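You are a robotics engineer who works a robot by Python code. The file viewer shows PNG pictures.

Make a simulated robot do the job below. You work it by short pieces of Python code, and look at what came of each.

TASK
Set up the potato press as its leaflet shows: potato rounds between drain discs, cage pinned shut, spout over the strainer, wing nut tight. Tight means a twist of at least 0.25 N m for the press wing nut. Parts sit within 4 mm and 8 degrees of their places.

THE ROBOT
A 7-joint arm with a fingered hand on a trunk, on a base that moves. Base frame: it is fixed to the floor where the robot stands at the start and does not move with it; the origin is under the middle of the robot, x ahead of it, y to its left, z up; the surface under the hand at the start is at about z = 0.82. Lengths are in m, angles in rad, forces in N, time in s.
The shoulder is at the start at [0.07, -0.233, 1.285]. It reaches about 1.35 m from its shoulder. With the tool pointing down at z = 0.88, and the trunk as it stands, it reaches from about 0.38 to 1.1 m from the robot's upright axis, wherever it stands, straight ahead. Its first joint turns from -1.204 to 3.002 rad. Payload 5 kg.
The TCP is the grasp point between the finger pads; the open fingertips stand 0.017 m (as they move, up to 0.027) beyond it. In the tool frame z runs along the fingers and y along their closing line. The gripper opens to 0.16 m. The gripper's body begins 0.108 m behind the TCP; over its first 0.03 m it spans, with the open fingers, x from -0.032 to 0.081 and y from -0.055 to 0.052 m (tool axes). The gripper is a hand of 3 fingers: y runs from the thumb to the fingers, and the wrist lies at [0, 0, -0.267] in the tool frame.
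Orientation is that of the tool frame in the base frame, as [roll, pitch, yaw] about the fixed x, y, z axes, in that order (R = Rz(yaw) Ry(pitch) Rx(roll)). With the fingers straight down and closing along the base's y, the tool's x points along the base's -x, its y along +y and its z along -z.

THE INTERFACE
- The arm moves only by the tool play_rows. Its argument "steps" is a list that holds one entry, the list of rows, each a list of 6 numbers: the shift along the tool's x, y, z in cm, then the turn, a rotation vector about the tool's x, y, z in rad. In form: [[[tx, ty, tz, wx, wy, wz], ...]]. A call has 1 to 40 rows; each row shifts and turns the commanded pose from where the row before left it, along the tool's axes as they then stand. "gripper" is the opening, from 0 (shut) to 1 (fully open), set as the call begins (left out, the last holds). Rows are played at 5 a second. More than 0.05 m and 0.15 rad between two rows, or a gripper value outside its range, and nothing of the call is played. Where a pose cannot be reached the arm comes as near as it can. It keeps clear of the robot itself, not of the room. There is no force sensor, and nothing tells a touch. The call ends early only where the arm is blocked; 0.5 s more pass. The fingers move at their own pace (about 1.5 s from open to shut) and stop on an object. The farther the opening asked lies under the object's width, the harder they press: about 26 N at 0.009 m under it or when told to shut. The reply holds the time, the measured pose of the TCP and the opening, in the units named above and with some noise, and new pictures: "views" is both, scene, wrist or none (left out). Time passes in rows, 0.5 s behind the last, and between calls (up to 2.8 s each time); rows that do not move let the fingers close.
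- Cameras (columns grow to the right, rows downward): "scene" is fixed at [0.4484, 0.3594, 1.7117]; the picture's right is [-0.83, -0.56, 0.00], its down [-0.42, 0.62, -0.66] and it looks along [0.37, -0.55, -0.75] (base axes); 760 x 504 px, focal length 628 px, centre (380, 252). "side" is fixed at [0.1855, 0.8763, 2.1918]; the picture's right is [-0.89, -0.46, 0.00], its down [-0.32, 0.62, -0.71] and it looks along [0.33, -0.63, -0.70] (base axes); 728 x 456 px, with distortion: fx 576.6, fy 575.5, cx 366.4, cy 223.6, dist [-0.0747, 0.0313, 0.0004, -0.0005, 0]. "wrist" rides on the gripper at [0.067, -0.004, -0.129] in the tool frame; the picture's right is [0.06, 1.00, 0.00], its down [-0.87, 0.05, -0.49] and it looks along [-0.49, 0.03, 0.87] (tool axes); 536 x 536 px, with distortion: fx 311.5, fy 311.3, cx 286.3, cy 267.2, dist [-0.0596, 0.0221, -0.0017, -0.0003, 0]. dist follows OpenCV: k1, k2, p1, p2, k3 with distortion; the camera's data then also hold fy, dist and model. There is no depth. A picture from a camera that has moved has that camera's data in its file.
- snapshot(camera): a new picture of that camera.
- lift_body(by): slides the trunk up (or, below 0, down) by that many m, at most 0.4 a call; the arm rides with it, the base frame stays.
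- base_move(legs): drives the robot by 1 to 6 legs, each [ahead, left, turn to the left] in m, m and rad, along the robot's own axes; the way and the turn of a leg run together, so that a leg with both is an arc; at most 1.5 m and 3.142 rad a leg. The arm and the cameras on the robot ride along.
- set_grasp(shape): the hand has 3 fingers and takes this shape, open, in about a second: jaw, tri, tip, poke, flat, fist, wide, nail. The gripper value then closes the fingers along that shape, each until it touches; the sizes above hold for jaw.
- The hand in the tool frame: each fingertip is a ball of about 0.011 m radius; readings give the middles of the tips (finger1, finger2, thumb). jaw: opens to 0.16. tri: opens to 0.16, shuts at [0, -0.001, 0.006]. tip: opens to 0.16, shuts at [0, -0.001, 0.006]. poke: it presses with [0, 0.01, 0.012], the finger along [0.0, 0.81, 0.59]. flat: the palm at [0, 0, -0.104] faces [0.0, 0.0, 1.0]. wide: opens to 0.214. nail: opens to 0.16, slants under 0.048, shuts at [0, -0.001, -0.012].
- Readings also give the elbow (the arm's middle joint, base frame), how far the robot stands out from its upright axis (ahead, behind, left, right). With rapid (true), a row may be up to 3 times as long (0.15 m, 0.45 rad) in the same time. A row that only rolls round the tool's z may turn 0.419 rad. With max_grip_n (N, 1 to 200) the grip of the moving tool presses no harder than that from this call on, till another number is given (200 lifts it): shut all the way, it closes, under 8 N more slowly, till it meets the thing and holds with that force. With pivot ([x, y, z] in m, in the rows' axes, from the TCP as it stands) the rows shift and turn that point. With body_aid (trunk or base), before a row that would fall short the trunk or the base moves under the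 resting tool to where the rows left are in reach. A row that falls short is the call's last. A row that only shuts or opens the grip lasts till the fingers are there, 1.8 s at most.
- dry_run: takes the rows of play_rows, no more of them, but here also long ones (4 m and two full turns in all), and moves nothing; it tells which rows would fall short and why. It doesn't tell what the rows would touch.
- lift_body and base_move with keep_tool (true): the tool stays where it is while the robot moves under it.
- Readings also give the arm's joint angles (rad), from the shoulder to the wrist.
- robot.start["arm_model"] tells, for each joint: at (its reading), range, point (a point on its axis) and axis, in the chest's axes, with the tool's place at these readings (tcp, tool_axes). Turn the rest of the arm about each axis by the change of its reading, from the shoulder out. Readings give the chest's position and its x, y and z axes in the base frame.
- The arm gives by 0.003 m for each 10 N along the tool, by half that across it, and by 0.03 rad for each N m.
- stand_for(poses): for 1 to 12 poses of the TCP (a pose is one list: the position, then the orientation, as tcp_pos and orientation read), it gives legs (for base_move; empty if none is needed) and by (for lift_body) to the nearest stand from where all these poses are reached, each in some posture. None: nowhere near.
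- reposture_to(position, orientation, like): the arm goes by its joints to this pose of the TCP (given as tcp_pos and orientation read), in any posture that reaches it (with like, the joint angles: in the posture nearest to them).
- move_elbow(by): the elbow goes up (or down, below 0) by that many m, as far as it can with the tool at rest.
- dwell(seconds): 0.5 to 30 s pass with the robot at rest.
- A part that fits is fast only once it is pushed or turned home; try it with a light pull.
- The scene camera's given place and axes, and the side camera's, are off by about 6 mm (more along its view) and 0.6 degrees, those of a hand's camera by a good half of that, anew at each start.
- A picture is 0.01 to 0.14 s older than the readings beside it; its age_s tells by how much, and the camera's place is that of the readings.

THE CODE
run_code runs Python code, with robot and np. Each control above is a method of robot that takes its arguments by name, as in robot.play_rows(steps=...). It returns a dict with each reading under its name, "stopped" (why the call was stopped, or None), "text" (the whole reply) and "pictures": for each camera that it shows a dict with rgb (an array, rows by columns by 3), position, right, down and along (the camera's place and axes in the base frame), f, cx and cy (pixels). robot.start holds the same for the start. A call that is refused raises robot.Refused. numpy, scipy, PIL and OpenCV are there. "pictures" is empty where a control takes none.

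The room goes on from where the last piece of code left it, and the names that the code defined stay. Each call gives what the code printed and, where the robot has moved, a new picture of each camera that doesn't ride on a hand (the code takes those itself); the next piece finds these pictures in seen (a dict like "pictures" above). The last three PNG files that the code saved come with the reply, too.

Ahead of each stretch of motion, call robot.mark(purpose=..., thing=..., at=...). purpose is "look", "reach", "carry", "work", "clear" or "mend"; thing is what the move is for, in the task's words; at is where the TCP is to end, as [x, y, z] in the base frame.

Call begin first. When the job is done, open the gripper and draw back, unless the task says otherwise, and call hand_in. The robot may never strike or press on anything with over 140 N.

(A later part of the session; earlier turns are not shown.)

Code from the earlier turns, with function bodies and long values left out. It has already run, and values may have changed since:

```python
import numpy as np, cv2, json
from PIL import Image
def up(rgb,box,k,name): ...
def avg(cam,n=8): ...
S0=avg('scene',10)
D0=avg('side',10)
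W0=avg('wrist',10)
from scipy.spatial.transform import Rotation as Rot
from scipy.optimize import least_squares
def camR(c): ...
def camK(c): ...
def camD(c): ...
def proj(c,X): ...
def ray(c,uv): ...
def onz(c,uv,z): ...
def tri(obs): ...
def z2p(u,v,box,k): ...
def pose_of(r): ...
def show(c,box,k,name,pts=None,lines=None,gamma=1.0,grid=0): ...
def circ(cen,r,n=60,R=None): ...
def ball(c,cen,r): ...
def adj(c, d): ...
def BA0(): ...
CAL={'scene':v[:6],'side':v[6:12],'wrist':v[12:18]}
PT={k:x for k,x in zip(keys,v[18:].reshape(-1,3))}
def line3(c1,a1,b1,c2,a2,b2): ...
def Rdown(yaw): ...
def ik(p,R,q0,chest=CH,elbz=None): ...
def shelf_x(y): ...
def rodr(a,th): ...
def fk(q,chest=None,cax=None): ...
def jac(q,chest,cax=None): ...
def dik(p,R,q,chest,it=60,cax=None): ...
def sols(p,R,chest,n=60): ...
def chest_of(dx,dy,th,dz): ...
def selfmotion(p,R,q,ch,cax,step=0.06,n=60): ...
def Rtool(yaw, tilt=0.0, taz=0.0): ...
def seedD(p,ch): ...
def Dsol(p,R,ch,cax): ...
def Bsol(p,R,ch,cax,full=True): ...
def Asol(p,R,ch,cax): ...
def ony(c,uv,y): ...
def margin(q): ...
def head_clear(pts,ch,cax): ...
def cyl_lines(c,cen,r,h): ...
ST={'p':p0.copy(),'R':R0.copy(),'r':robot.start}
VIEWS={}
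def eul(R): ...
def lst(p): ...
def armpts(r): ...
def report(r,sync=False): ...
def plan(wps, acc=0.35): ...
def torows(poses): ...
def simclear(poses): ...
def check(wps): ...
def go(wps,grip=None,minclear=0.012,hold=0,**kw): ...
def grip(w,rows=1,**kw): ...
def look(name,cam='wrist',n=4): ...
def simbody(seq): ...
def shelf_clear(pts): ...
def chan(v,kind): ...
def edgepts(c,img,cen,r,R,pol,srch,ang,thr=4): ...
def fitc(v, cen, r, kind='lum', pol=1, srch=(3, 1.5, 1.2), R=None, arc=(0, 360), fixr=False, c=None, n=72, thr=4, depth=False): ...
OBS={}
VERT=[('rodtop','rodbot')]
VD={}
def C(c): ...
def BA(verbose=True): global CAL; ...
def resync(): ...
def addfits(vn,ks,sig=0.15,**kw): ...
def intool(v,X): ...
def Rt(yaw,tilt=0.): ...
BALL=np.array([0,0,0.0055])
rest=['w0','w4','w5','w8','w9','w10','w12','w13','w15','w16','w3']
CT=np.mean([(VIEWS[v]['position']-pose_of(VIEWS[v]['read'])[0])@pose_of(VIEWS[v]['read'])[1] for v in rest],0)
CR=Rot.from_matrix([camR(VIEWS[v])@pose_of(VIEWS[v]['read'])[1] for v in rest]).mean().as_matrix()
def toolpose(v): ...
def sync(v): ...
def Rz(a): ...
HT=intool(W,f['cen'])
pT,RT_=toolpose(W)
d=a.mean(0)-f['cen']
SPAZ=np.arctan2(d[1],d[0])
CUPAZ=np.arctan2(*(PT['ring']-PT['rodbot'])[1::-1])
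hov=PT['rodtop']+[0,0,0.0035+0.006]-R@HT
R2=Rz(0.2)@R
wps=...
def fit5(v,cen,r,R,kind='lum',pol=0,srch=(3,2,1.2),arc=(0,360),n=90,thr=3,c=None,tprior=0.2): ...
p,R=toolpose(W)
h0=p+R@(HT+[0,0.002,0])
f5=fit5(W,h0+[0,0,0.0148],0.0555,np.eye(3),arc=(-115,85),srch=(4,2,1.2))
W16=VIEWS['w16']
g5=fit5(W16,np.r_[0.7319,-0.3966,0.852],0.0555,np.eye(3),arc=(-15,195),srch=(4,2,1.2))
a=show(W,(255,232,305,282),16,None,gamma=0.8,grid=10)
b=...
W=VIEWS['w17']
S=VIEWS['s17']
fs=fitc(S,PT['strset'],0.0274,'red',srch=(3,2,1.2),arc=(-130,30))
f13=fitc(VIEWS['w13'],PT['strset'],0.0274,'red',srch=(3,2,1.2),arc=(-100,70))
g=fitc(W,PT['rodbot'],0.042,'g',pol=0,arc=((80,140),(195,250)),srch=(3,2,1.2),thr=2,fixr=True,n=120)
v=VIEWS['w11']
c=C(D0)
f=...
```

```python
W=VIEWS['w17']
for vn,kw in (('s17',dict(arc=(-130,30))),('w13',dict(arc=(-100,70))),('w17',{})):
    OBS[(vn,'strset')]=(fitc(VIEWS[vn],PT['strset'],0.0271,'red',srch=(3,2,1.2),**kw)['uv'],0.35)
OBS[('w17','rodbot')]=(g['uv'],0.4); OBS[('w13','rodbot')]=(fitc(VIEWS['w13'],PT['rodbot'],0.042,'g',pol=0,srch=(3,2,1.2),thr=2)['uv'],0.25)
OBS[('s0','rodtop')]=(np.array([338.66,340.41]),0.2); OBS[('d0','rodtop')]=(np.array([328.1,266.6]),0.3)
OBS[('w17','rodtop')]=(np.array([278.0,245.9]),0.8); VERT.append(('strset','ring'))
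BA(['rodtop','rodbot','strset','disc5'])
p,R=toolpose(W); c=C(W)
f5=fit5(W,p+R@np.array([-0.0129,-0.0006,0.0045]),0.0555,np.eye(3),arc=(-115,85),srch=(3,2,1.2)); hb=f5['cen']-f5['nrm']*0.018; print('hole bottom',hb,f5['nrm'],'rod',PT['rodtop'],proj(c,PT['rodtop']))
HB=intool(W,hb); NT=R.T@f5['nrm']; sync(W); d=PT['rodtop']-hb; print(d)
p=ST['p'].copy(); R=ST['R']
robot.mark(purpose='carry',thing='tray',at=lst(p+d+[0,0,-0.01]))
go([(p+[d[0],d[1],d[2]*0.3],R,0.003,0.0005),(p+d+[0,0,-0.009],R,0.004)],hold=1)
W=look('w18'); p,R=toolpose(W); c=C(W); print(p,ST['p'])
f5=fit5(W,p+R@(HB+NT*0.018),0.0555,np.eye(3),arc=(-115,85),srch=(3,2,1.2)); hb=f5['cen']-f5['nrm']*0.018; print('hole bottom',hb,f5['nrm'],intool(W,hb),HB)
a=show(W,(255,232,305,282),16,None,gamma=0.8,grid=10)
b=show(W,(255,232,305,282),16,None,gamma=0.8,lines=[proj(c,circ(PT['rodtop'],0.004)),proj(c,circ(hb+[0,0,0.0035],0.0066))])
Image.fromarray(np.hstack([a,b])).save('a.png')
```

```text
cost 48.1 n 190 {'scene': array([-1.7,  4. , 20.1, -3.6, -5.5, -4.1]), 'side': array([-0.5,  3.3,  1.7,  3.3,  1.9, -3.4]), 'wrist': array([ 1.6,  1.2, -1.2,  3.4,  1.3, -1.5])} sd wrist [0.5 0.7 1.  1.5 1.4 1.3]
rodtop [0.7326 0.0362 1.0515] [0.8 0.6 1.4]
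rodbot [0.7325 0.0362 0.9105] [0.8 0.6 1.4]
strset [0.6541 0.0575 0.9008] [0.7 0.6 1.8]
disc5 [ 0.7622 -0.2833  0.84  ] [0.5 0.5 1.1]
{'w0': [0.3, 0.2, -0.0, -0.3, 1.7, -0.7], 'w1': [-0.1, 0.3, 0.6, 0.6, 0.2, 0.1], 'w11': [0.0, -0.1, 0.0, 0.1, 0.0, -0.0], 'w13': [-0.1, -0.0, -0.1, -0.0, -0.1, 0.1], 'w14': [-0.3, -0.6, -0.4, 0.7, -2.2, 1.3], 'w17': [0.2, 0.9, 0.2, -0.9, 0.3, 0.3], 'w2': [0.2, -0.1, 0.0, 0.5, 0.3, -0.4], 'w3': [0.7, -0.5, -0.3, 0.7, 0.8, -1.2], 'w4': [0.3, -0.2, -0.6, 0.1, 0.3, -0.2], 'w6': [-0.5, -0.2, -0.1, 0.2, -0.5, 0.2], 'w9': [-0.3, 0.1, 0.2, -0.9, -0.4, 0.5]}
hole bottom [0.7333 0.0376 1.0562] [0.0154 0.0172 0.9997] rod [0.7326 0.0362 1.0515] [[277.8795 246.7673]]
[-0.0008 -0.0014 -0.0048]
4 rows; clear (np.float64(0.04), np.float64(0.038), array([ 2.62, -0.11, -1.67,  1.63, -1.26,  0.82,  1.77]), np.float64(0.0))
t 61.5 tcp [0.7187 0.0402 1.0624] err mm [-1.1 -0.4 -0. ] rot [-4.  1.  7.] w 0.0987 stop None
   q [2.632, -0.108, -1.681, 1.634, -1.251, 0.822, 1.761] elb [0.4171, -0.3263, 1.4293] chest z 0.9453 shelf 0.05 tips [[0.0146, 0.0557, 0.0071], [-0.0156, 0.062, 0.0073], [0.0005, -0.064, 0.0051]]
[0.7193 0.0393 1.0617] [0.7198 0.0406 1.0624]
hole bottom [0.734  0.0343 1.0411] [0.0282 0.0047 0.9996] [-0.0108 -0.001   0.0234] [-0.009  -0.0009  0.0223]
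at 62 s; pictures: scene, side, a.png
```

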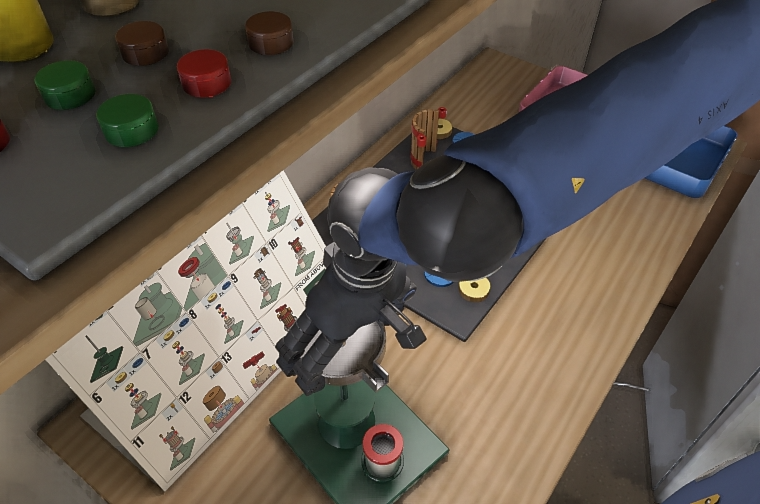

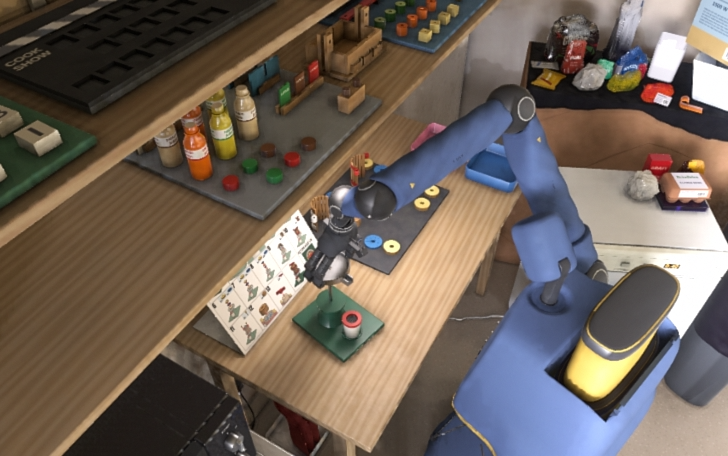

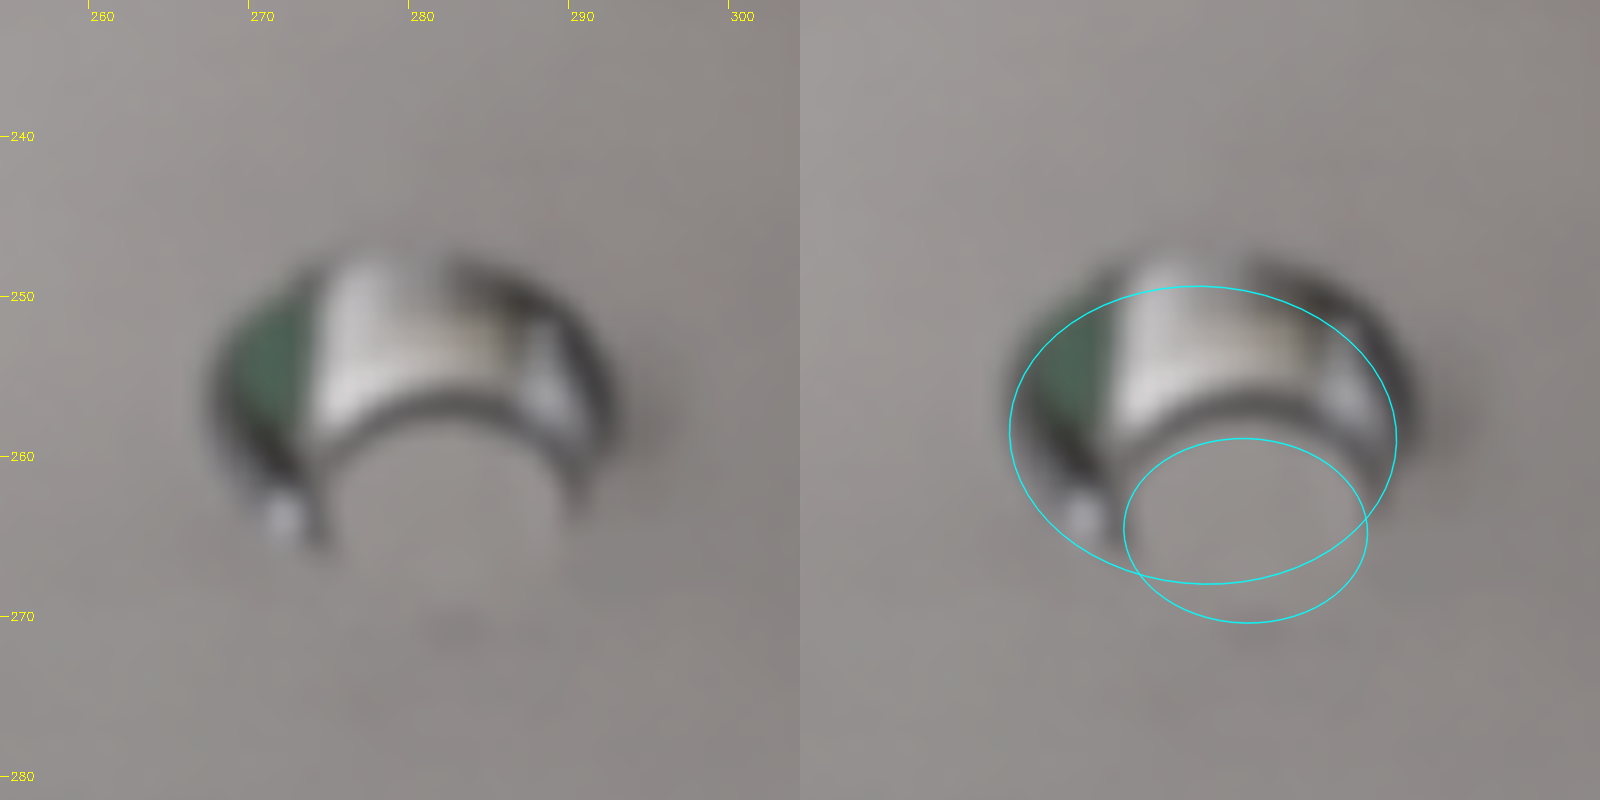

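```python
OBS[('w18','rodtop')]=(np.array([282.3,264.0]),0.5)
f=fitc(W,PT['strset'],0.0271,'red',srch=(3,2,1.2)); print(f['cen'],f['r'],f['n']); OBS[('w18','strset')]=(f['uv'],0.35)
v=VIEWS['w17']; c=C(v); p17,R17=toolpose(v); hb17=p17+R17@HB
a=onz(c,[z2p(362,660,(200,0),6),z2p(722,683,(200,0),6)],hb17[2]+0.015); d=a.mean(0)-hb17; SP=np.arctan2(d[1],d[0]); CUPAZ=np.arctan2(*(PT['strset']-PT['rodbot'])[1::-1]); print('spout',np.degrees([SP,CUPAZ]),np.hypot(*d[:2]))
def about(p,R,pivot,dR): return pivot+dR@(p-pivot),dR@R
p=ST['p'].copy(); R=ST['R'].copy(); pm,Rm=toolpose(W); hb=pm+Rm@HB; print(hb)
dR=Rz(CUPAZ-SP)@Rot.from_rotvec(-R[:,1]*np.radians(2.0)+np.array([0.008,0,0])).as_matrix()
p2,R2=about(p,R,p+R@HB,dR); dz=PT['rodbot'][2]+0.002-hb[2]; e=p2+[0,0.001,dz]; print(e,(R2@NT))
robot.mark(purpose='carry',thing='tray',at=lst(e))
go([(e+[0,0,0.075],R2,0.016),(e+[0,0,0.012],R2,0.016),(e,R2,0.005)],hold=1)
W=look('w19'); p,R=toolpose(W); c=C(W); print(p,ST['p'],'hole',p+R@HB)
show(W,(130,70,430,500),2.5,'a.png',gamma=0.8)
S=look('s19','scene',6); show(S,(280,310,430,490),6,'b.png',gamma=0.7,pts=proj(C(S),PT['rodtop']))
```

```text
[0.654  0.0576 0.9008] 0.026860437852990884 70
spout [165.1168 164.8567] 0.07637897225931364
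[0.7321 0.0349 1.0417]
[0.7192 0.0417 0.9328] [-0.0191  0.0146  0.9997]
11 rows; clear (np.float64(0.057), np.float64(0.052), array([ 2.48, -0.12, -1.68,  1.82, -1.16,  0.58,  1.97]), np.float64(0.0))
t 64.0 tcp [0.7172 0.0425 0.9328] err mm [-2.   0.8  0. ] rot [-2. -1.  7.] w 0.0985 stop None
   q [2.487, -0.126, -1.677, 1.82, -1.166, 0.581, 1.969] elb [0.4849, -0.3375, 1.3823] chest z 0.9449 shelf 0.122 tips [[0.0146, 0.0557, 0.0071], [-0.0156, 0.062, 0.0073], [0.0005, -0.064, 0.0051]]
[0.7182 0.0427 0.9327] [0.7192 0.0417 0.9328] hole [0.7316 0.0384 0.9132]
at 64 s; pictures: scene, side, a.png, b.png
```

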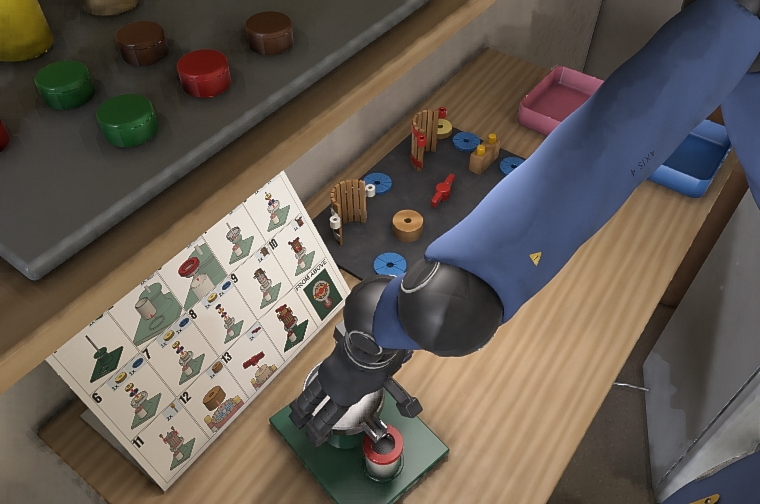

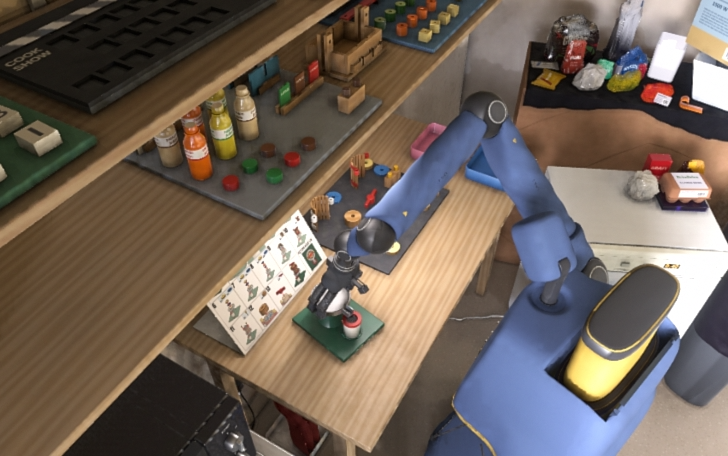

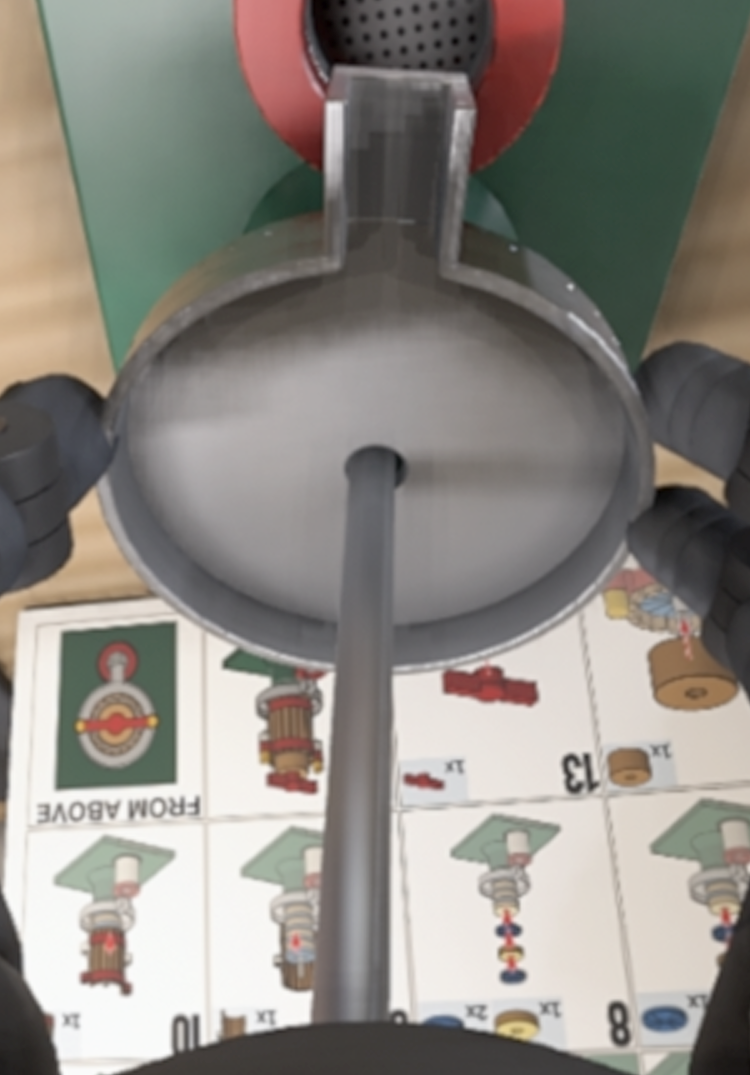

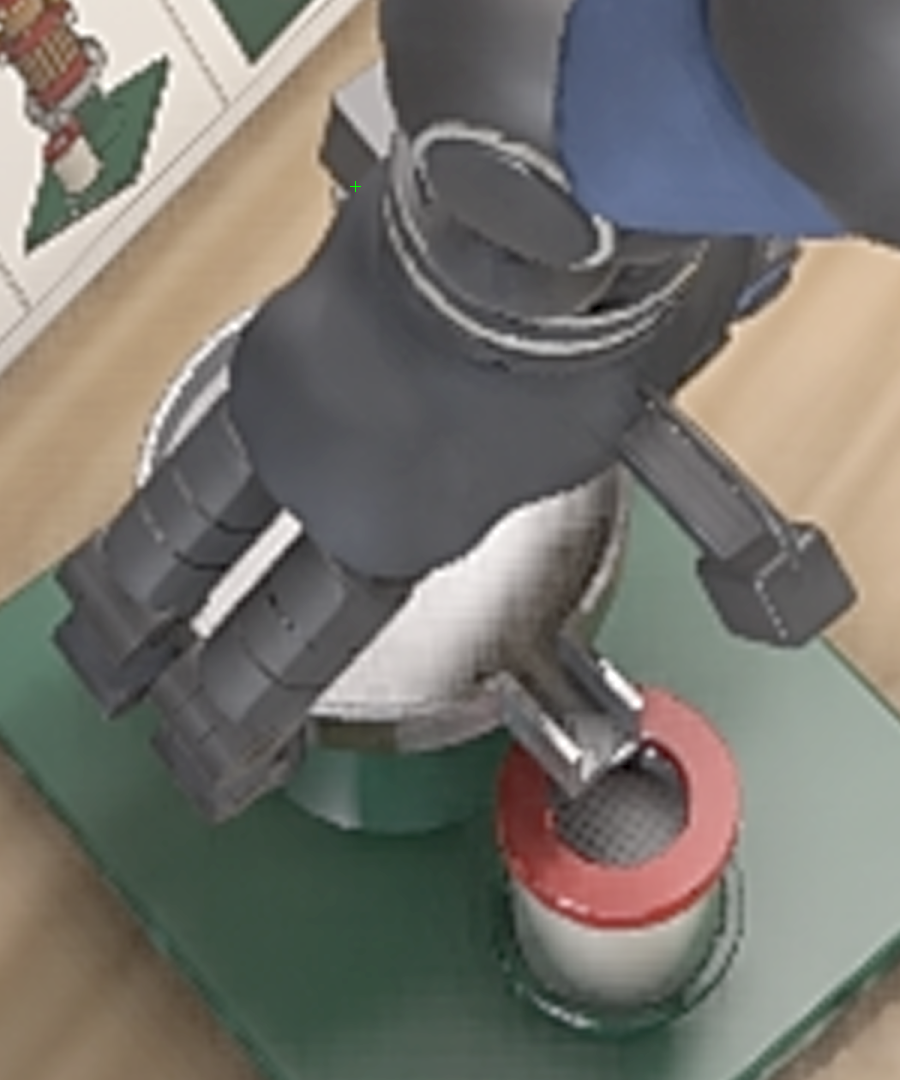

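```python
p=ST['p'].copy(); R=ST['R'].copy()
go([(p+[0.0005,-0.0012,-0.002],R,0.003)])
robot.mark(purpose='clear',thing='tray',at=lst(ST['p']))
grip(0.122)
W=look('w20'); c=C(W)
f=fitc(W,PT['rodbot']+[0,0,0.018],0.0555,'lum',pol=0,arc=(-115,85),srch=(4,2,1.2)); print('rim',f['cen'],f['r'],f['n'])
show(W,(130,70,430,400),3,'a.png',gamma=0.8,lines=[proj(c,circ(PT['rodbot']+[0,0,0.018],0.0555))])
def toolray(v,uv,x):
    c=C(v); p,R=toolpose(v); o=(c['position']-p)@R; d=ray(c,uv)[0]@R; return o+d*(x-o[0])/d[0]
for vn,caps in (('w9',[((320,487),0.011),((102,572),0.0125),((860,446),0.0255),((1030,546),0.0265),((815,573),-0.0045)]),('w5',[((364,485),0.011),((150,565),0.0125),((817,439),0.0255),((985,535),0.0265),((778,567),-0.0045)]),('w16',[((218,480),0.011),((935,453),0.0255)])):
    print(vn,VIEWS[vn]['read']['fingertips'],[toolray(VIEWS[vn],z2p(*uv,(0,0),2),x).round(4).tolist() for uv,x in caps])
for k in ('wk1','wk2','rk1','rk2','pin1','pin2','nut','block','disc1','disc2','disc3','disc4','disc5','potA','potB','potC','potD','leafbr'): print(k,PT[k])
c=C(VIEWS['w9']); print('holder',onz(c,[z2p(352,700,(0,0),2),z2p(553,636,(0,0),2),z2p(587,692,(0,0),2)],0.872),onz(c,[z2p(556,562,(0,0),2),z2p(378,625,(0,0),2)],0.834))
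print('wall',onz(C(VIEWS['w3']),[z2p(560,905,(0,0),2),z2p(660,908,(0,0),2)],0.826),onz(C(VIEWS['w9']),[z2p(320,982,(0,0),2),z2p(650,912,(0,0),2)],0.826))
show(VIEWS['w17'],(0,300,536,490),3,'b.png')
```

```text
1 rows; clear (np.float64(0.12), np.float64(0.12), array([ 2.48, -0.12, -1.68,  1.82, -1.16,  0.58,  1.97]), np.float64(0.0))
t 64.6 tcp [0.7181 0.0401 0.9319] err mm [-1.6 -0.4  1.1] rot [ 0. -2.  7.] w 0.0982 stop None
   q [2.484, -0.122, -1.677, 1.824, -1.164, 0.578, 1.97] elb [0.4822, -0.3419, 1.3827] chest z 0.9449 shelf 0.121 tips [[0.0146, 0.0557, 0.0071], [-0.0156, 0.062, 0.0073], [0.0005, -0.064, 0.0051]]
t 66.2 tcp [0.7184 0.0411 0.9303] err mm [-1.3  0.6 -0.5] rot [-2. -1.  7.] w 0.1233 stop None
   q [2.484, -0.124, -1.679, 1.824, -1.164, 0.576, 1.97] elb [0.4845, -0.3374, 1.3784] chest z 0.9449 shelf 0.121 tips [[0.0155, 0.0713, 0.0069], [-0.0157, 0.071, 0.0066], [-0.0008, -0.0729, 0.0051]]
rim [0.7315 0.0369 0.9285] 0.05480015381038666 24
w9 [[0.0146, 0.0409, 0.0062], [-0.0149, 0.0408, 0.0061], [-0.0001, -0.0434, 0.0046]] [[0.011, -0.051, -0.0151], [0.0125, -0.0716, -0.0521], [0.0255, 0.0595, -0.0108], [0.0265, 0.0684, -0.0525], [-0.0045, 0.057, -0.0128]]
w5 [[0.0149, 0.0317, 0.0058], [-0.0144, 0.0288, 0.0062], [-0.0004, -0.0309, 0.005]] [[0.011, -0.0425, -0.013], [0.0125, -0.0657, -0.0494], [0.0255, 0.0513, -0.0082], [0.0265, 0.0629, -0.0498], [-0.0045, 0.0489, -0.0111]]
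w16 [[0.0148, 0.0589, 0.0058], [-0.015, 0.0646, 0.0069], [0.0001, -0.0641, 0.006]] [[0.011, -0.0725, -0.0146], [0.0255, 0.0753, -0.0119]]
wk1 [ 0.9417 -0.3271  0.912 ]
wk2 [ 0.9467 -0.2271  0.9119]
rk1 [ 0.9419 -0.5796  0.9288]
rk2 [ 0.929  -0.4805  0.9288]
pin1 [ 0.8384 -0.6099  0.8889]
pin2 [ 0.8416 -0.566   0.8889]
nut [ 0.861  -0.4571  0.8532]
block [ 0.8667 -0.3376  0.8622]
disc1 [ 0.7812 -0.6074  0.8398]
disc2 [ 0.9023 -0.6261  0.84  ]
disc3 [ 0.9853 -0.4105  0.8399]
disc4 [ 0.8447 -0.2463  0.8401]
disc5 [ 0.7622 -0.2833  0.84  ]
potA [ 0.6902 -0.5992  0.846 ]
potB [ 0.6937 -0.5212  0.8459]
potC [ 0.6973 -0.286   0.8461]
potD [ 0.9704 -0.6291  0.846 ]
leafbr [ 0.8639 -0.1593  0.8293]
holder [[ 0.8276 -0.6257  0.872 ]
 [ 0.8316 -0.554   0.872 ]
 [ 0.8569 -0.5541  0.872 ]] [[ 0.8287 -0.5524  0.834 ]
 [ 0.8252 -0.6259  0.834 ]]
wall [[ 1.0807 -0.2033  0.826 ]
 [ 1.08   -0.137   0.826 ]] [[ 1.0515 -0.8272  0.826 ]
 [ 1.0644 -0.6079  0.826 ]]
at 66 s; pictures: scene, side, a.png, b.png
```

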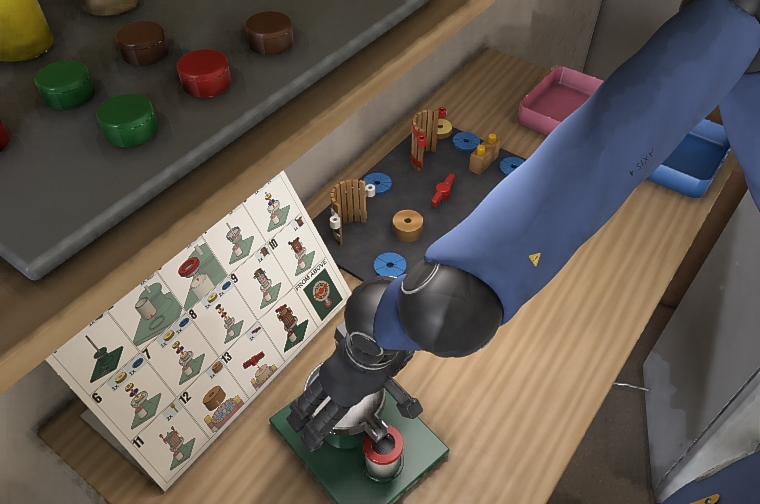

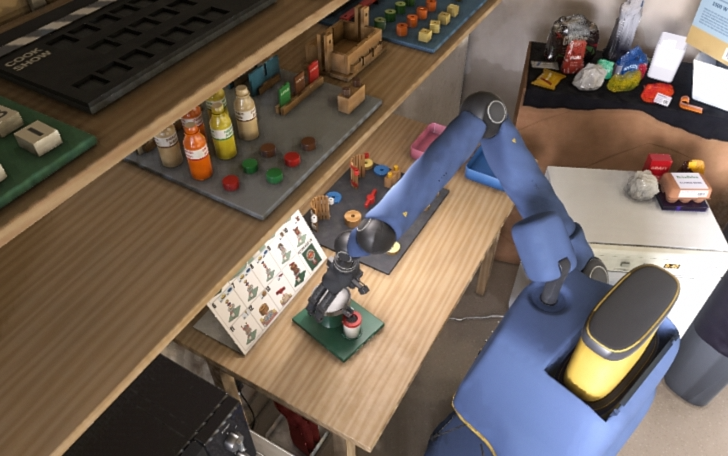

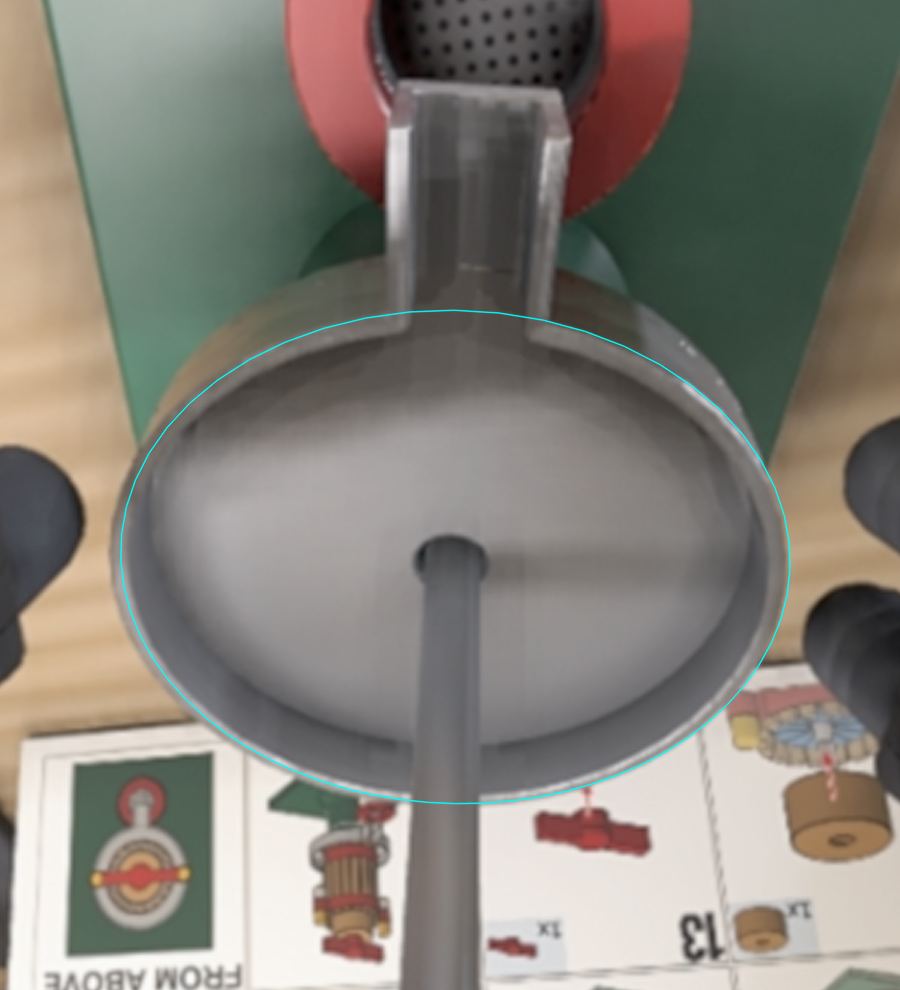

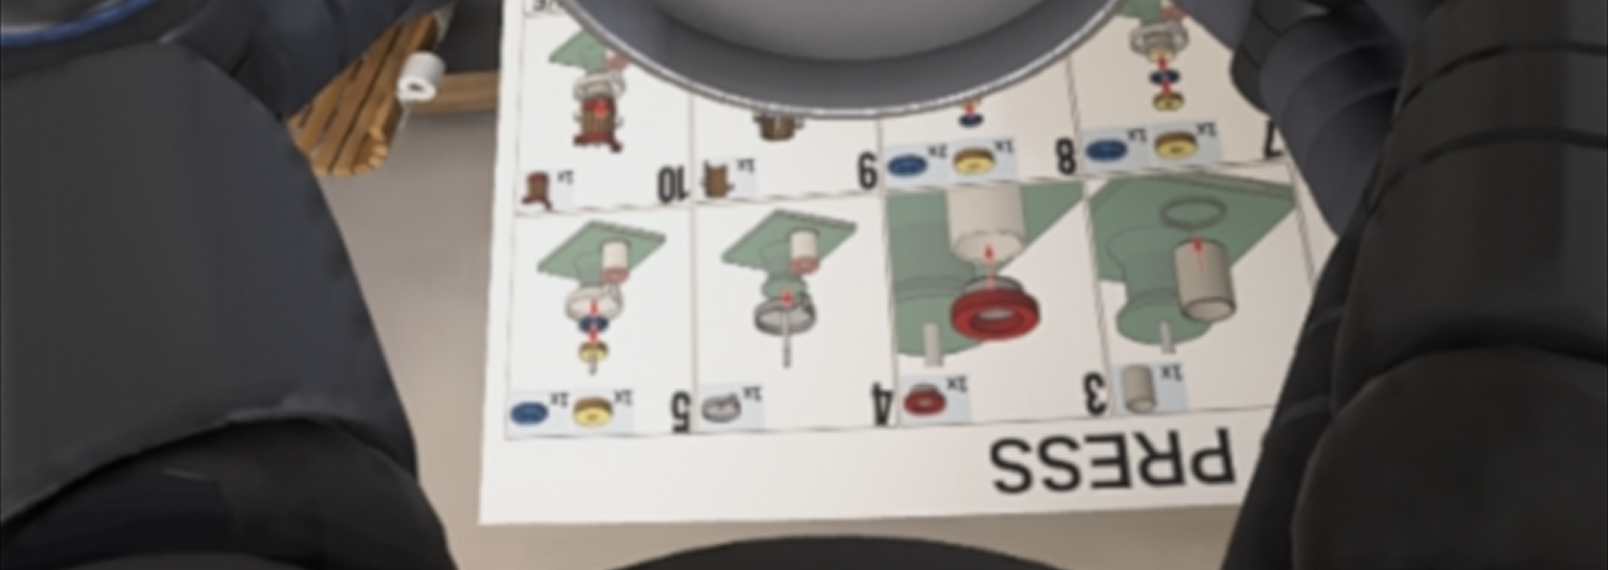

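```python
MAT=0.834
def cageinfo(a,b):
    m=(PT[a]+PT[b])/2; d=PT[b]-PT[a]; return m,np.arctan2(d[1],d[0])-np.pi/2,np.hypot(*d[:2])
WC=cageinfo('wk1','wk2'); RC=cageinfo('rk1','rk2'); print(WC,RC)
def arc(cen,r,z,az,half=np.pi/2,n=30):
    a=az+np.linspace(-half,half,n); return np.c_[cen[0]+r*np.cos(a),cen[1]+r*np.sin(a),z+0*a]
def cagelines(c,cg,top=0.924,ri=0.032,ro=0.038):
    return [proj(c,arc(cg[0],r,z,cg[1])) for r,z in ((ri,top),(ro,top),(ri,MAT))]
c=C(S0); a=show(S0,(320,165,390,255),11,None,gamma=0.7,lines=cagelines(c,WC)); b=show(S0,(395,95,465,185),11,None,gamma=0.7,lines=cagelines(c,RC))
Image.fromarray(np.hstack([a,b])).save('a.png')
c=C(W0); show(W0,(175,345,395,430),7,'b.png',gamma=0.7,lines=cagelines(c,WC)+cagelines(c,RC))
v=VIEWS['w3']; c=C(v); show(v,(120,370,300,510),7,'c.png',gamma=0.7,lines=cagelines(c,WC)+[proj(c,circ(PT['wk2']+[0,0,dz],0.009)) for dz in (0,-0.016)])
```

```text
(array([ 0.9442, -0.2771,  0.912 ]), np.float64(-0.050375724159172686), np.float64(0.1001390101536872)) (array([ 0.9354, -0.5301,  0.9288]), np.float64(0.12914241603850551), np.float64(0.09997817402770959))
at 66 s; pictures: a.png, b.png, c.png
```

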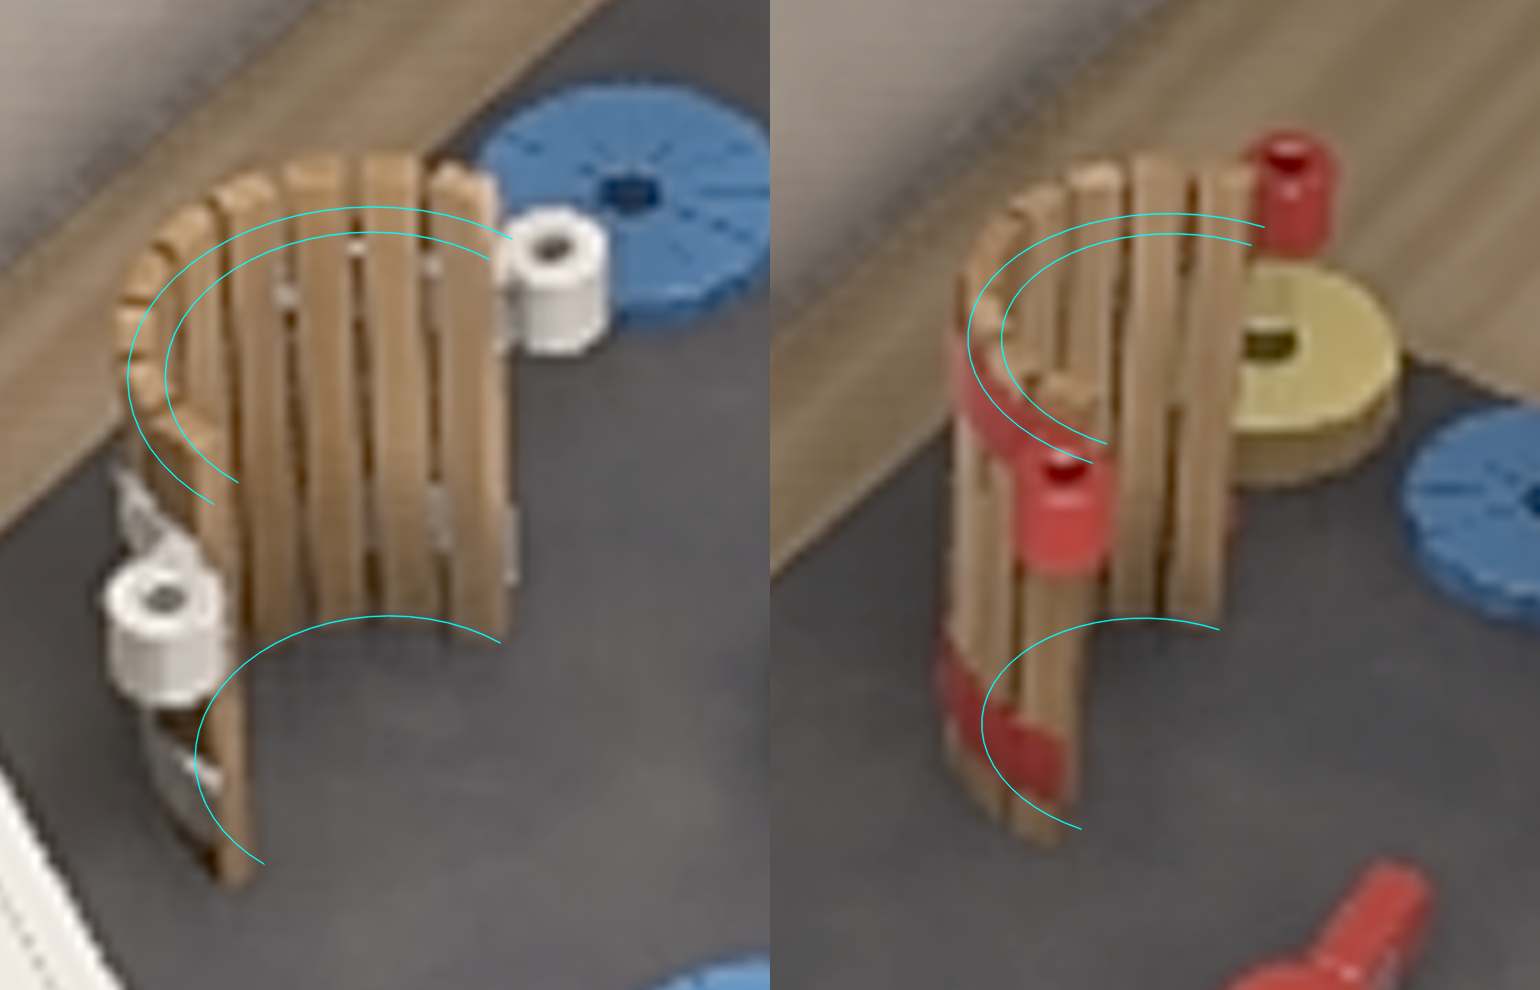

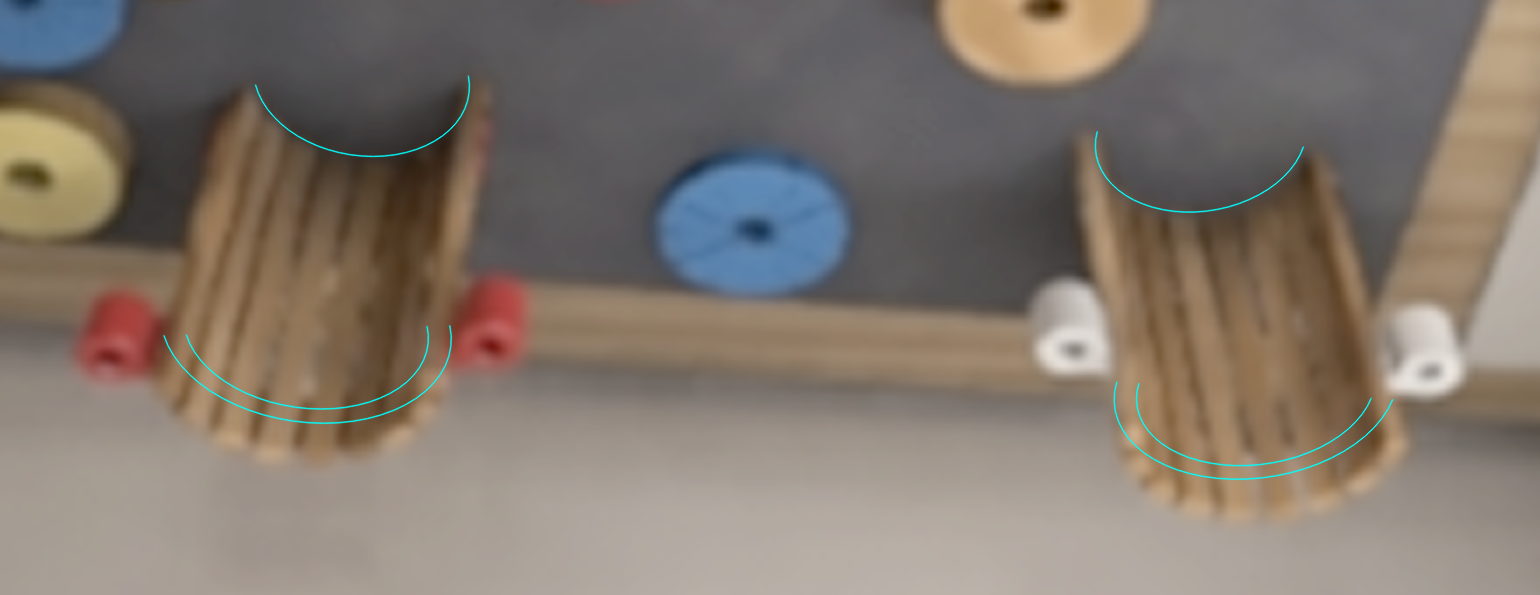

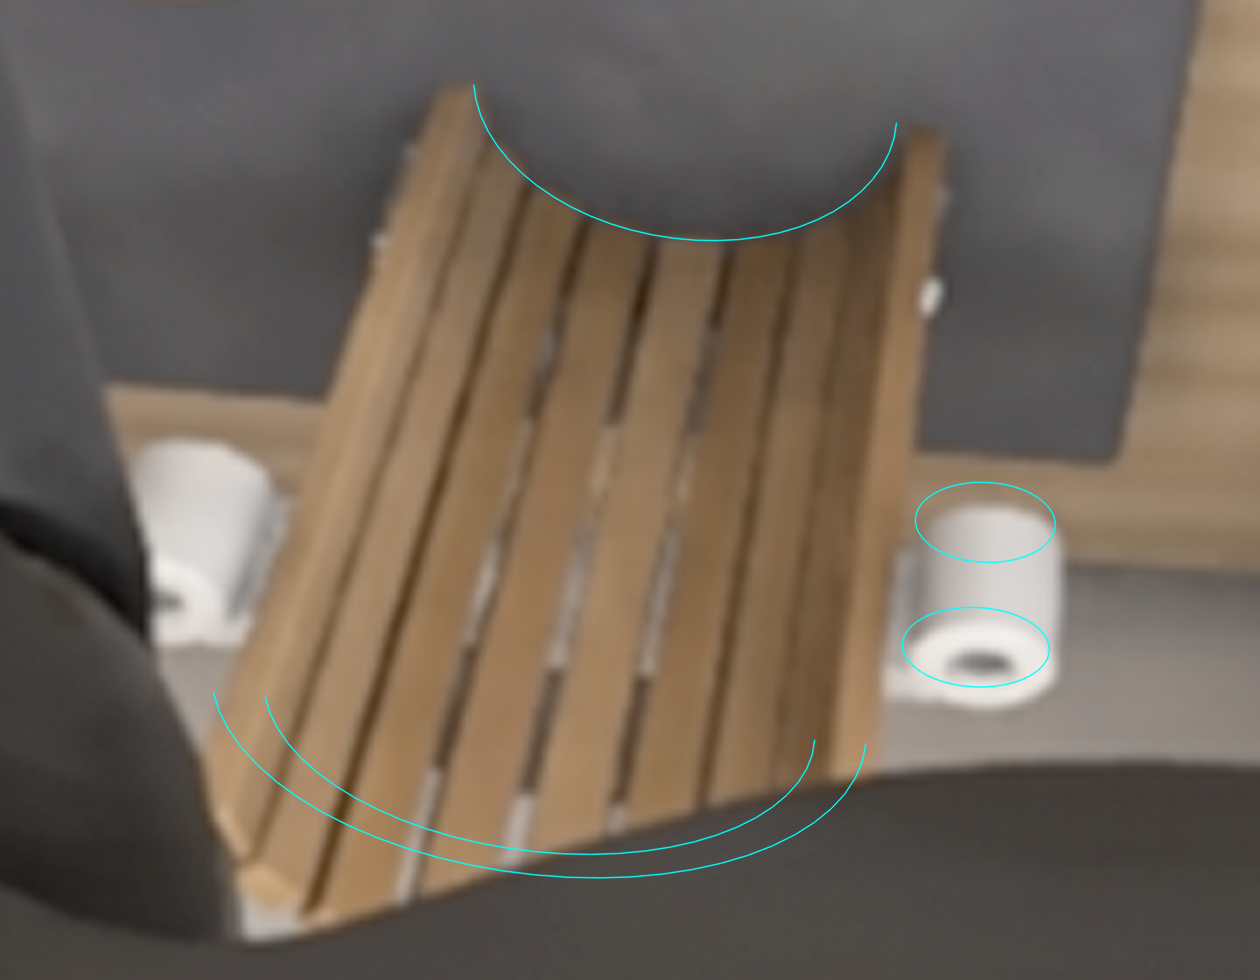

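```python
from scipy.spatial import cKDTree
def cylpts(cen,r,z0,z1,a0=0,a1=2*np.pi,cap=True):
    a=np.arange(a0,a1+1e-6,0.002/r); out=[]
    for z in np.linspace(z0,z1,max(2,int((z1-z0)/0.003)+1)): out.append(np.c_[cen[0]+r*np.cos(a),cen[1]+r*np.sin(a),z+0*a])
    if cap:
        for rr in np.arange(0.001,r,0.003):
            a=np.arange(0,2*np.pi,0.003/rr); out.append(np.c_[cen[0]+rr*np.cos(a),cen[1]+rr*np.sin(a),z1+0*a])
    return np.vstack(out)
def boxpts(cen,az,hx,hy,z0,z1):
    g=np.array(np.meshgrid(np.linspace(-hx,hx,int(hx/0.0015)+2),np.linspace(-hy,hy,int(hy/0.0015)+2),np.linspace(z0,z1,int((z1-z0)/0.004)+2))).reshape(3,-1).T
    return g@Rz(az).T+[cen[0],cen[1],0]
def cagepts(cen,az,z0,kz):
    n=np.array([-np.sin(az),np.cos(az),0])
    return np.vstack([cylpts(cen,r,z0,z0+0.102,az-np.pi/2,az+np.pi/2,False) for r in (0.033,0.0405)]+[cylpts(np.array(cen)+s*0.05*n,0.009,z0+kz-0.016,z0+kz) for s in (1,-1)])
OBST={k:cylpts(PT[k],0.029,MAT,PT[k][2]) for k in ('disc1','disc2','disc3','disc4','disc5','potA','potB','potC','potD','block')}
OBST['wcage']=cagepts(WC[0],WC[1],MAT,0.08); OBST['rcage']=cagepts(RC[0],RC[1],MAT,0.096)
hc=(PT['pin1']+PT['pin2'])/2
OBST['holder']=boxpts(hc+[0.002,-0.001,0],-0.07,0.014,0.037,MAT,0.872)
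OBST['pin1']=cylpts(PT['pin1'],0.008,0.872,0.889); OBST['pin2']=cylpts(PT['pin2'],0.008,0.872,0.889)
OBST['nut']=np.vstack([boxpts(PT['nut'],0.03,0.006,0.046,MAT,0.854),cylpts(PT['nut'],0.015,MAT,0.854)])
g=np.array(np.meshgrid(np.arange(-1,0.35,0.006),np.arange(0.82,1.42,0.006))).reshape(2,-1).T; OBST['wall']=np.c_[1.086+0.037*g[:,0],g]
g=np.array(np.meshgrid(np.arange(-0.163,0.26,0.004),np.arange(0,0.3,0.004))).reshape(2,-1).T; OBST['leaflet']=np.c_[0.869+0.04*g[:,0]+g[:,1]*0.57,g[:,0]-0.023*g[:,1],0.827+g[:,1]*0.82]
OBST['rod']=cylpts(PT['rodbot'],0.005,0.91,1.0515); OBST['tray']=cylpts(PT['rodbot'],0.056,0.91,0.929); OBST['cup']=cylpts(PT['strset'],0.028,0.84,0.901)
OBST['spout']=boxpts(PT['rodbot']+0.067*np.array([np.cos(CUPAZ),np.sin(CUPAZ),0]),CUPAZ,0.012,0.0105,0.91,0.927)
TREES={k:cKDTree(v) for k,v in OBST.items()}
def setob(k,pts):
    if pts is None: TREES.pop(k,None)
    else: OBST[k]=pts; TREES[k]=cKDTree(pts)
def handspheres(w):
    yt=w/2+0.011; S_=[]
    def chain(P,r):
        for (a,b),rr in zip(zip(P[:-1],P[1:]),r):
            for t in np.linspace(0,1,7): S_.append(np.r_[np.array(a)*(1-t)+np.array(b)*t,rr])
    k=np.clip((0.16-w)/0.1,0,1.4)
    for x in (0.015,-0.015): chain([(x,yt,0.006),(x,yt+0.016*k,-0.013),(x,yt+0.028*k-0.012*(1-min(k,1)),-0.052),(x,0.04,-0.105)],[0.011,0.012,0.013])
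    chain([(0,-yt-0.001,0.005),(0,-yt-0.001-0.01*k,-0.015),(0,-yt-0.001-0.03*k+0.012*(1-min(k,1)),-0.051),(0,-0.04,-0.108)],[0.0115,0.0125,0.015])
    for y in np.linspace(-0.025,0.025,5): S_.append([0,y,-0.134,0.031])
    S_+=[[0.068,-0.004,-0.133,0.017],[0.045,-0.004,-0.14,0.009],[0,0,-0.17,0.036],[0,0,-0.21,0.032],[-0.04,-0.01,-0.165,0.016]]
    return np.array(S_)
def handclear(p,R,w,skip=()):
    H=handspheres(w); X=H[:,:3]@R.T+p; best=(9,None)
    for k,T in TREES.items():
        if k in skip: continue
        d=(T.query(X,distance_upper_bound=0.12)[0]-H[:,3]).min()
        if d<best[0]: best=(round(float(d),4),k)
    return best
def pathclear(poses,w,skip=()):
    out=[(*handclear(p,R,w,skip),i) for i,(p,R) in enumerate(poses)]; return min(out,key=lambda x:x[0])
gone=[]
for k in ('disc5','potC','disc4','potB','disc1','potA','disc2','potD','disc3'):
    gone.append(k); tl=0 if k[0]=='d' else 10; txt=''
    for yaw in np.arange(-1.6,1.61,0.2):
        R=Rt(yaw,tl); p=np.r_[PT[k][:2],MAT+0.011+0.015*np.sin(np.radians(tl))]-R@BALL
        c_=min(handclear(p+[0,0,dz],R,0.062,gone)[0] for dz in (0,0.02,0.04,0.06,0.08)); txt+=' %3d'%min(99,c_*1000)
    print('%6s'%k,txt)
print('      ',''.join('%4.1f'%y for y in np.arange(-1.6,1.61,0.2)))
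for vn,k in (('w14','disc5'),('w4','disc4'),('w3','disc5'),('w16','disc5')):
    f=fitc(VIEWS[vn],PT[k],0.006,'blue',pol=-1,srch=(3,2,1.2)); print(vn,k,'hole',f['r'],f['n'])
f=fitc(VIEWS['w4'],PT['potC'],0.007,'yel',pol=-1,srch=(3,2,1.2)); print('potato hole',f['r'])
```

```text
disc5  -10  -9 -10  -5   3   7  12  19  27  18   9   0  -7  -8  -9  -9  -9
  potC   55  57  59  59  62  69  77  85  93  99  99  99  89  79  73  70  66
 disc4   11  15  11  14  20  20  19   9   3   0   1   7  15  25  30  19  10
  potB   36  40  32  23  15   7   0  -3  -4  -2   2   9  18  27  35  41  32
 disc1  -10 -10 -11 -10 -11  -8   0  10  22  31  23  15   6  -2 -10 -12 -11
  potA   60  62  65  70  77  85  95  99  99  99  99  97  85  73  63  57  54
 disc2  -10  -9  -9 -11 -12 -12 -11  -7   3   6  -3 -10 -10 -10 -11 -10 -10
  potD   10  10  13  19  11   1  -7 -11 -11 -12 -12 -11 -11  -6   1   7   4
 disc3    3   1   3   7  -3  -5   1   5  10   2   3   2   2   8   2  -1  -1
       -1.6-1.4-1.2-1.0-0.8-0.6-0.4-0.2-0.0 0.2 0.4 0.6 0.8 1.0 1.2 1.4 1.6
w14 disc5 hole 0.005570003820131608 72
w4 disc4 hole 0.005832702762437854 72
w3 disc5 hole 0.00596791829120262 63
w16 disc5 hole 0.005515872158941382 72
potato hole 0.0066311301574291095
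at 66 s; pictures: none, as the robot has not moved
```

```python
W=VIEWS['w20']; sync(W); p=ST['p'].copy(); R=ST['R'].copy()
U=np.array([np.cos(CUPAZ),np.sin(CUPAZ),0]); RYAW=CUPAZ-np.pi
k='disc5'; Rg=Rt(0.0,0); hov=np.r_[PT[k][:2],0.885]-Rg[:,1]*0.001
wps=[(p+[0,0,0.035]+U*0.004,R,0.015,0.02),(p+U*0.075+[0,-0.005,0.05],R,0.03,0.035),([0.66,-0.12,0.97],Rt(-0.1,6),0.045,0.06),(hov+[-0.005,0.01,0.035],Rg,0.04,0.03),(hov,Rg,0.018)]
poses=check(wps); print([handclear(a,b,0.122) for a,b in poses])
robot.mark(purpose='reach',thing='drain disc',at=lst(hov))
go(wps)
W=look('w21'); L=addfits('w21',['disc5','potC','disc4','block'],0.25); show(W,(0,0,536,536),2,'a.png',lines=L)
S=look('s21','scene',6); c=C(S); show(S,(290,320,430,490),6,'b.png',gamma=0.7,lines=[proj(c,circ(PT['rodbot']+[0,0,0.018],0.0555)),proj(c,[PT['rodbot']+[0,0,0.015],PT['rodbot']+U*0.078+[0,0,0.015]])],pts=proj(c,PT['rodtop']))
```

```text
17 rows; clear (np.float64(0.098), np.float64(0.098), array([ 2.37,  0.32, -1.98,  1.9 , -1.19,  0.67,  1.22]), np.float64(0.0))
every row is in reach
fingertips at the last pose, as now bent (base frame): [[0.749, -0.212, 0.88], [0.779, -0.212, 0.88], [0.764, -0.356, 0.882]]
[(0.0077, 'tray'), (0.0169, 'tray'), (0.0283, 'tray'), (0.0376, 'tray'), (0.0445, 'tray'), (0.0327, 'spout'), (0.031, 'spout'), (0.0307, 'tray'), (0.0439, 'tray'), (0.0661, 'tray'), (0.0834, 'potC'), (0.0731, 'potC'), (0.0705, 'potC'), (0.0675, 'disc5'), (0.0597, 'disc5'), (0.0515, 'disc5'), (0.0475, 'disc5')]
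17 rows; clear (np.float64(0.098), np.float64(0.098), array([ 2.37,  0.32, -1.98,  1.9 , -1.19,  0.67,  1.22]), np.float64(0.0))
t 70.1 tcp [ 0.7653 -0.2838  0.8861] err mm [3.1 0.5 1.1] rot [-2. -6.  8.] w 0.1221 stop None
   q [2.379, 0.304, -1.983, 1.895, -1.185, 0.672, 1.218] elb [0.4487, -0.5857, 1.3306] chest z 0.9443 shelf 0.117 tips [[0.0155, 0.0713, 0.0069], [-0.0149, 0.0717, 0.0052], [-0.0008, -0.0729, 0.0051]]
w21 disc5 [ 0.1 -1.2  0. ] 28.98 0.2 68
w21 potC [ 0.1 -1.1  0. ] 26.78 0.3 39
w21 disc4 [ 0.3 -1.2  0. ] 29.02 0.11 72
w21 block [ 0.4 -1.3  0. ] 28.08 0.11 71
at 70 s; pictures: scene, side, a.png, b.png
```

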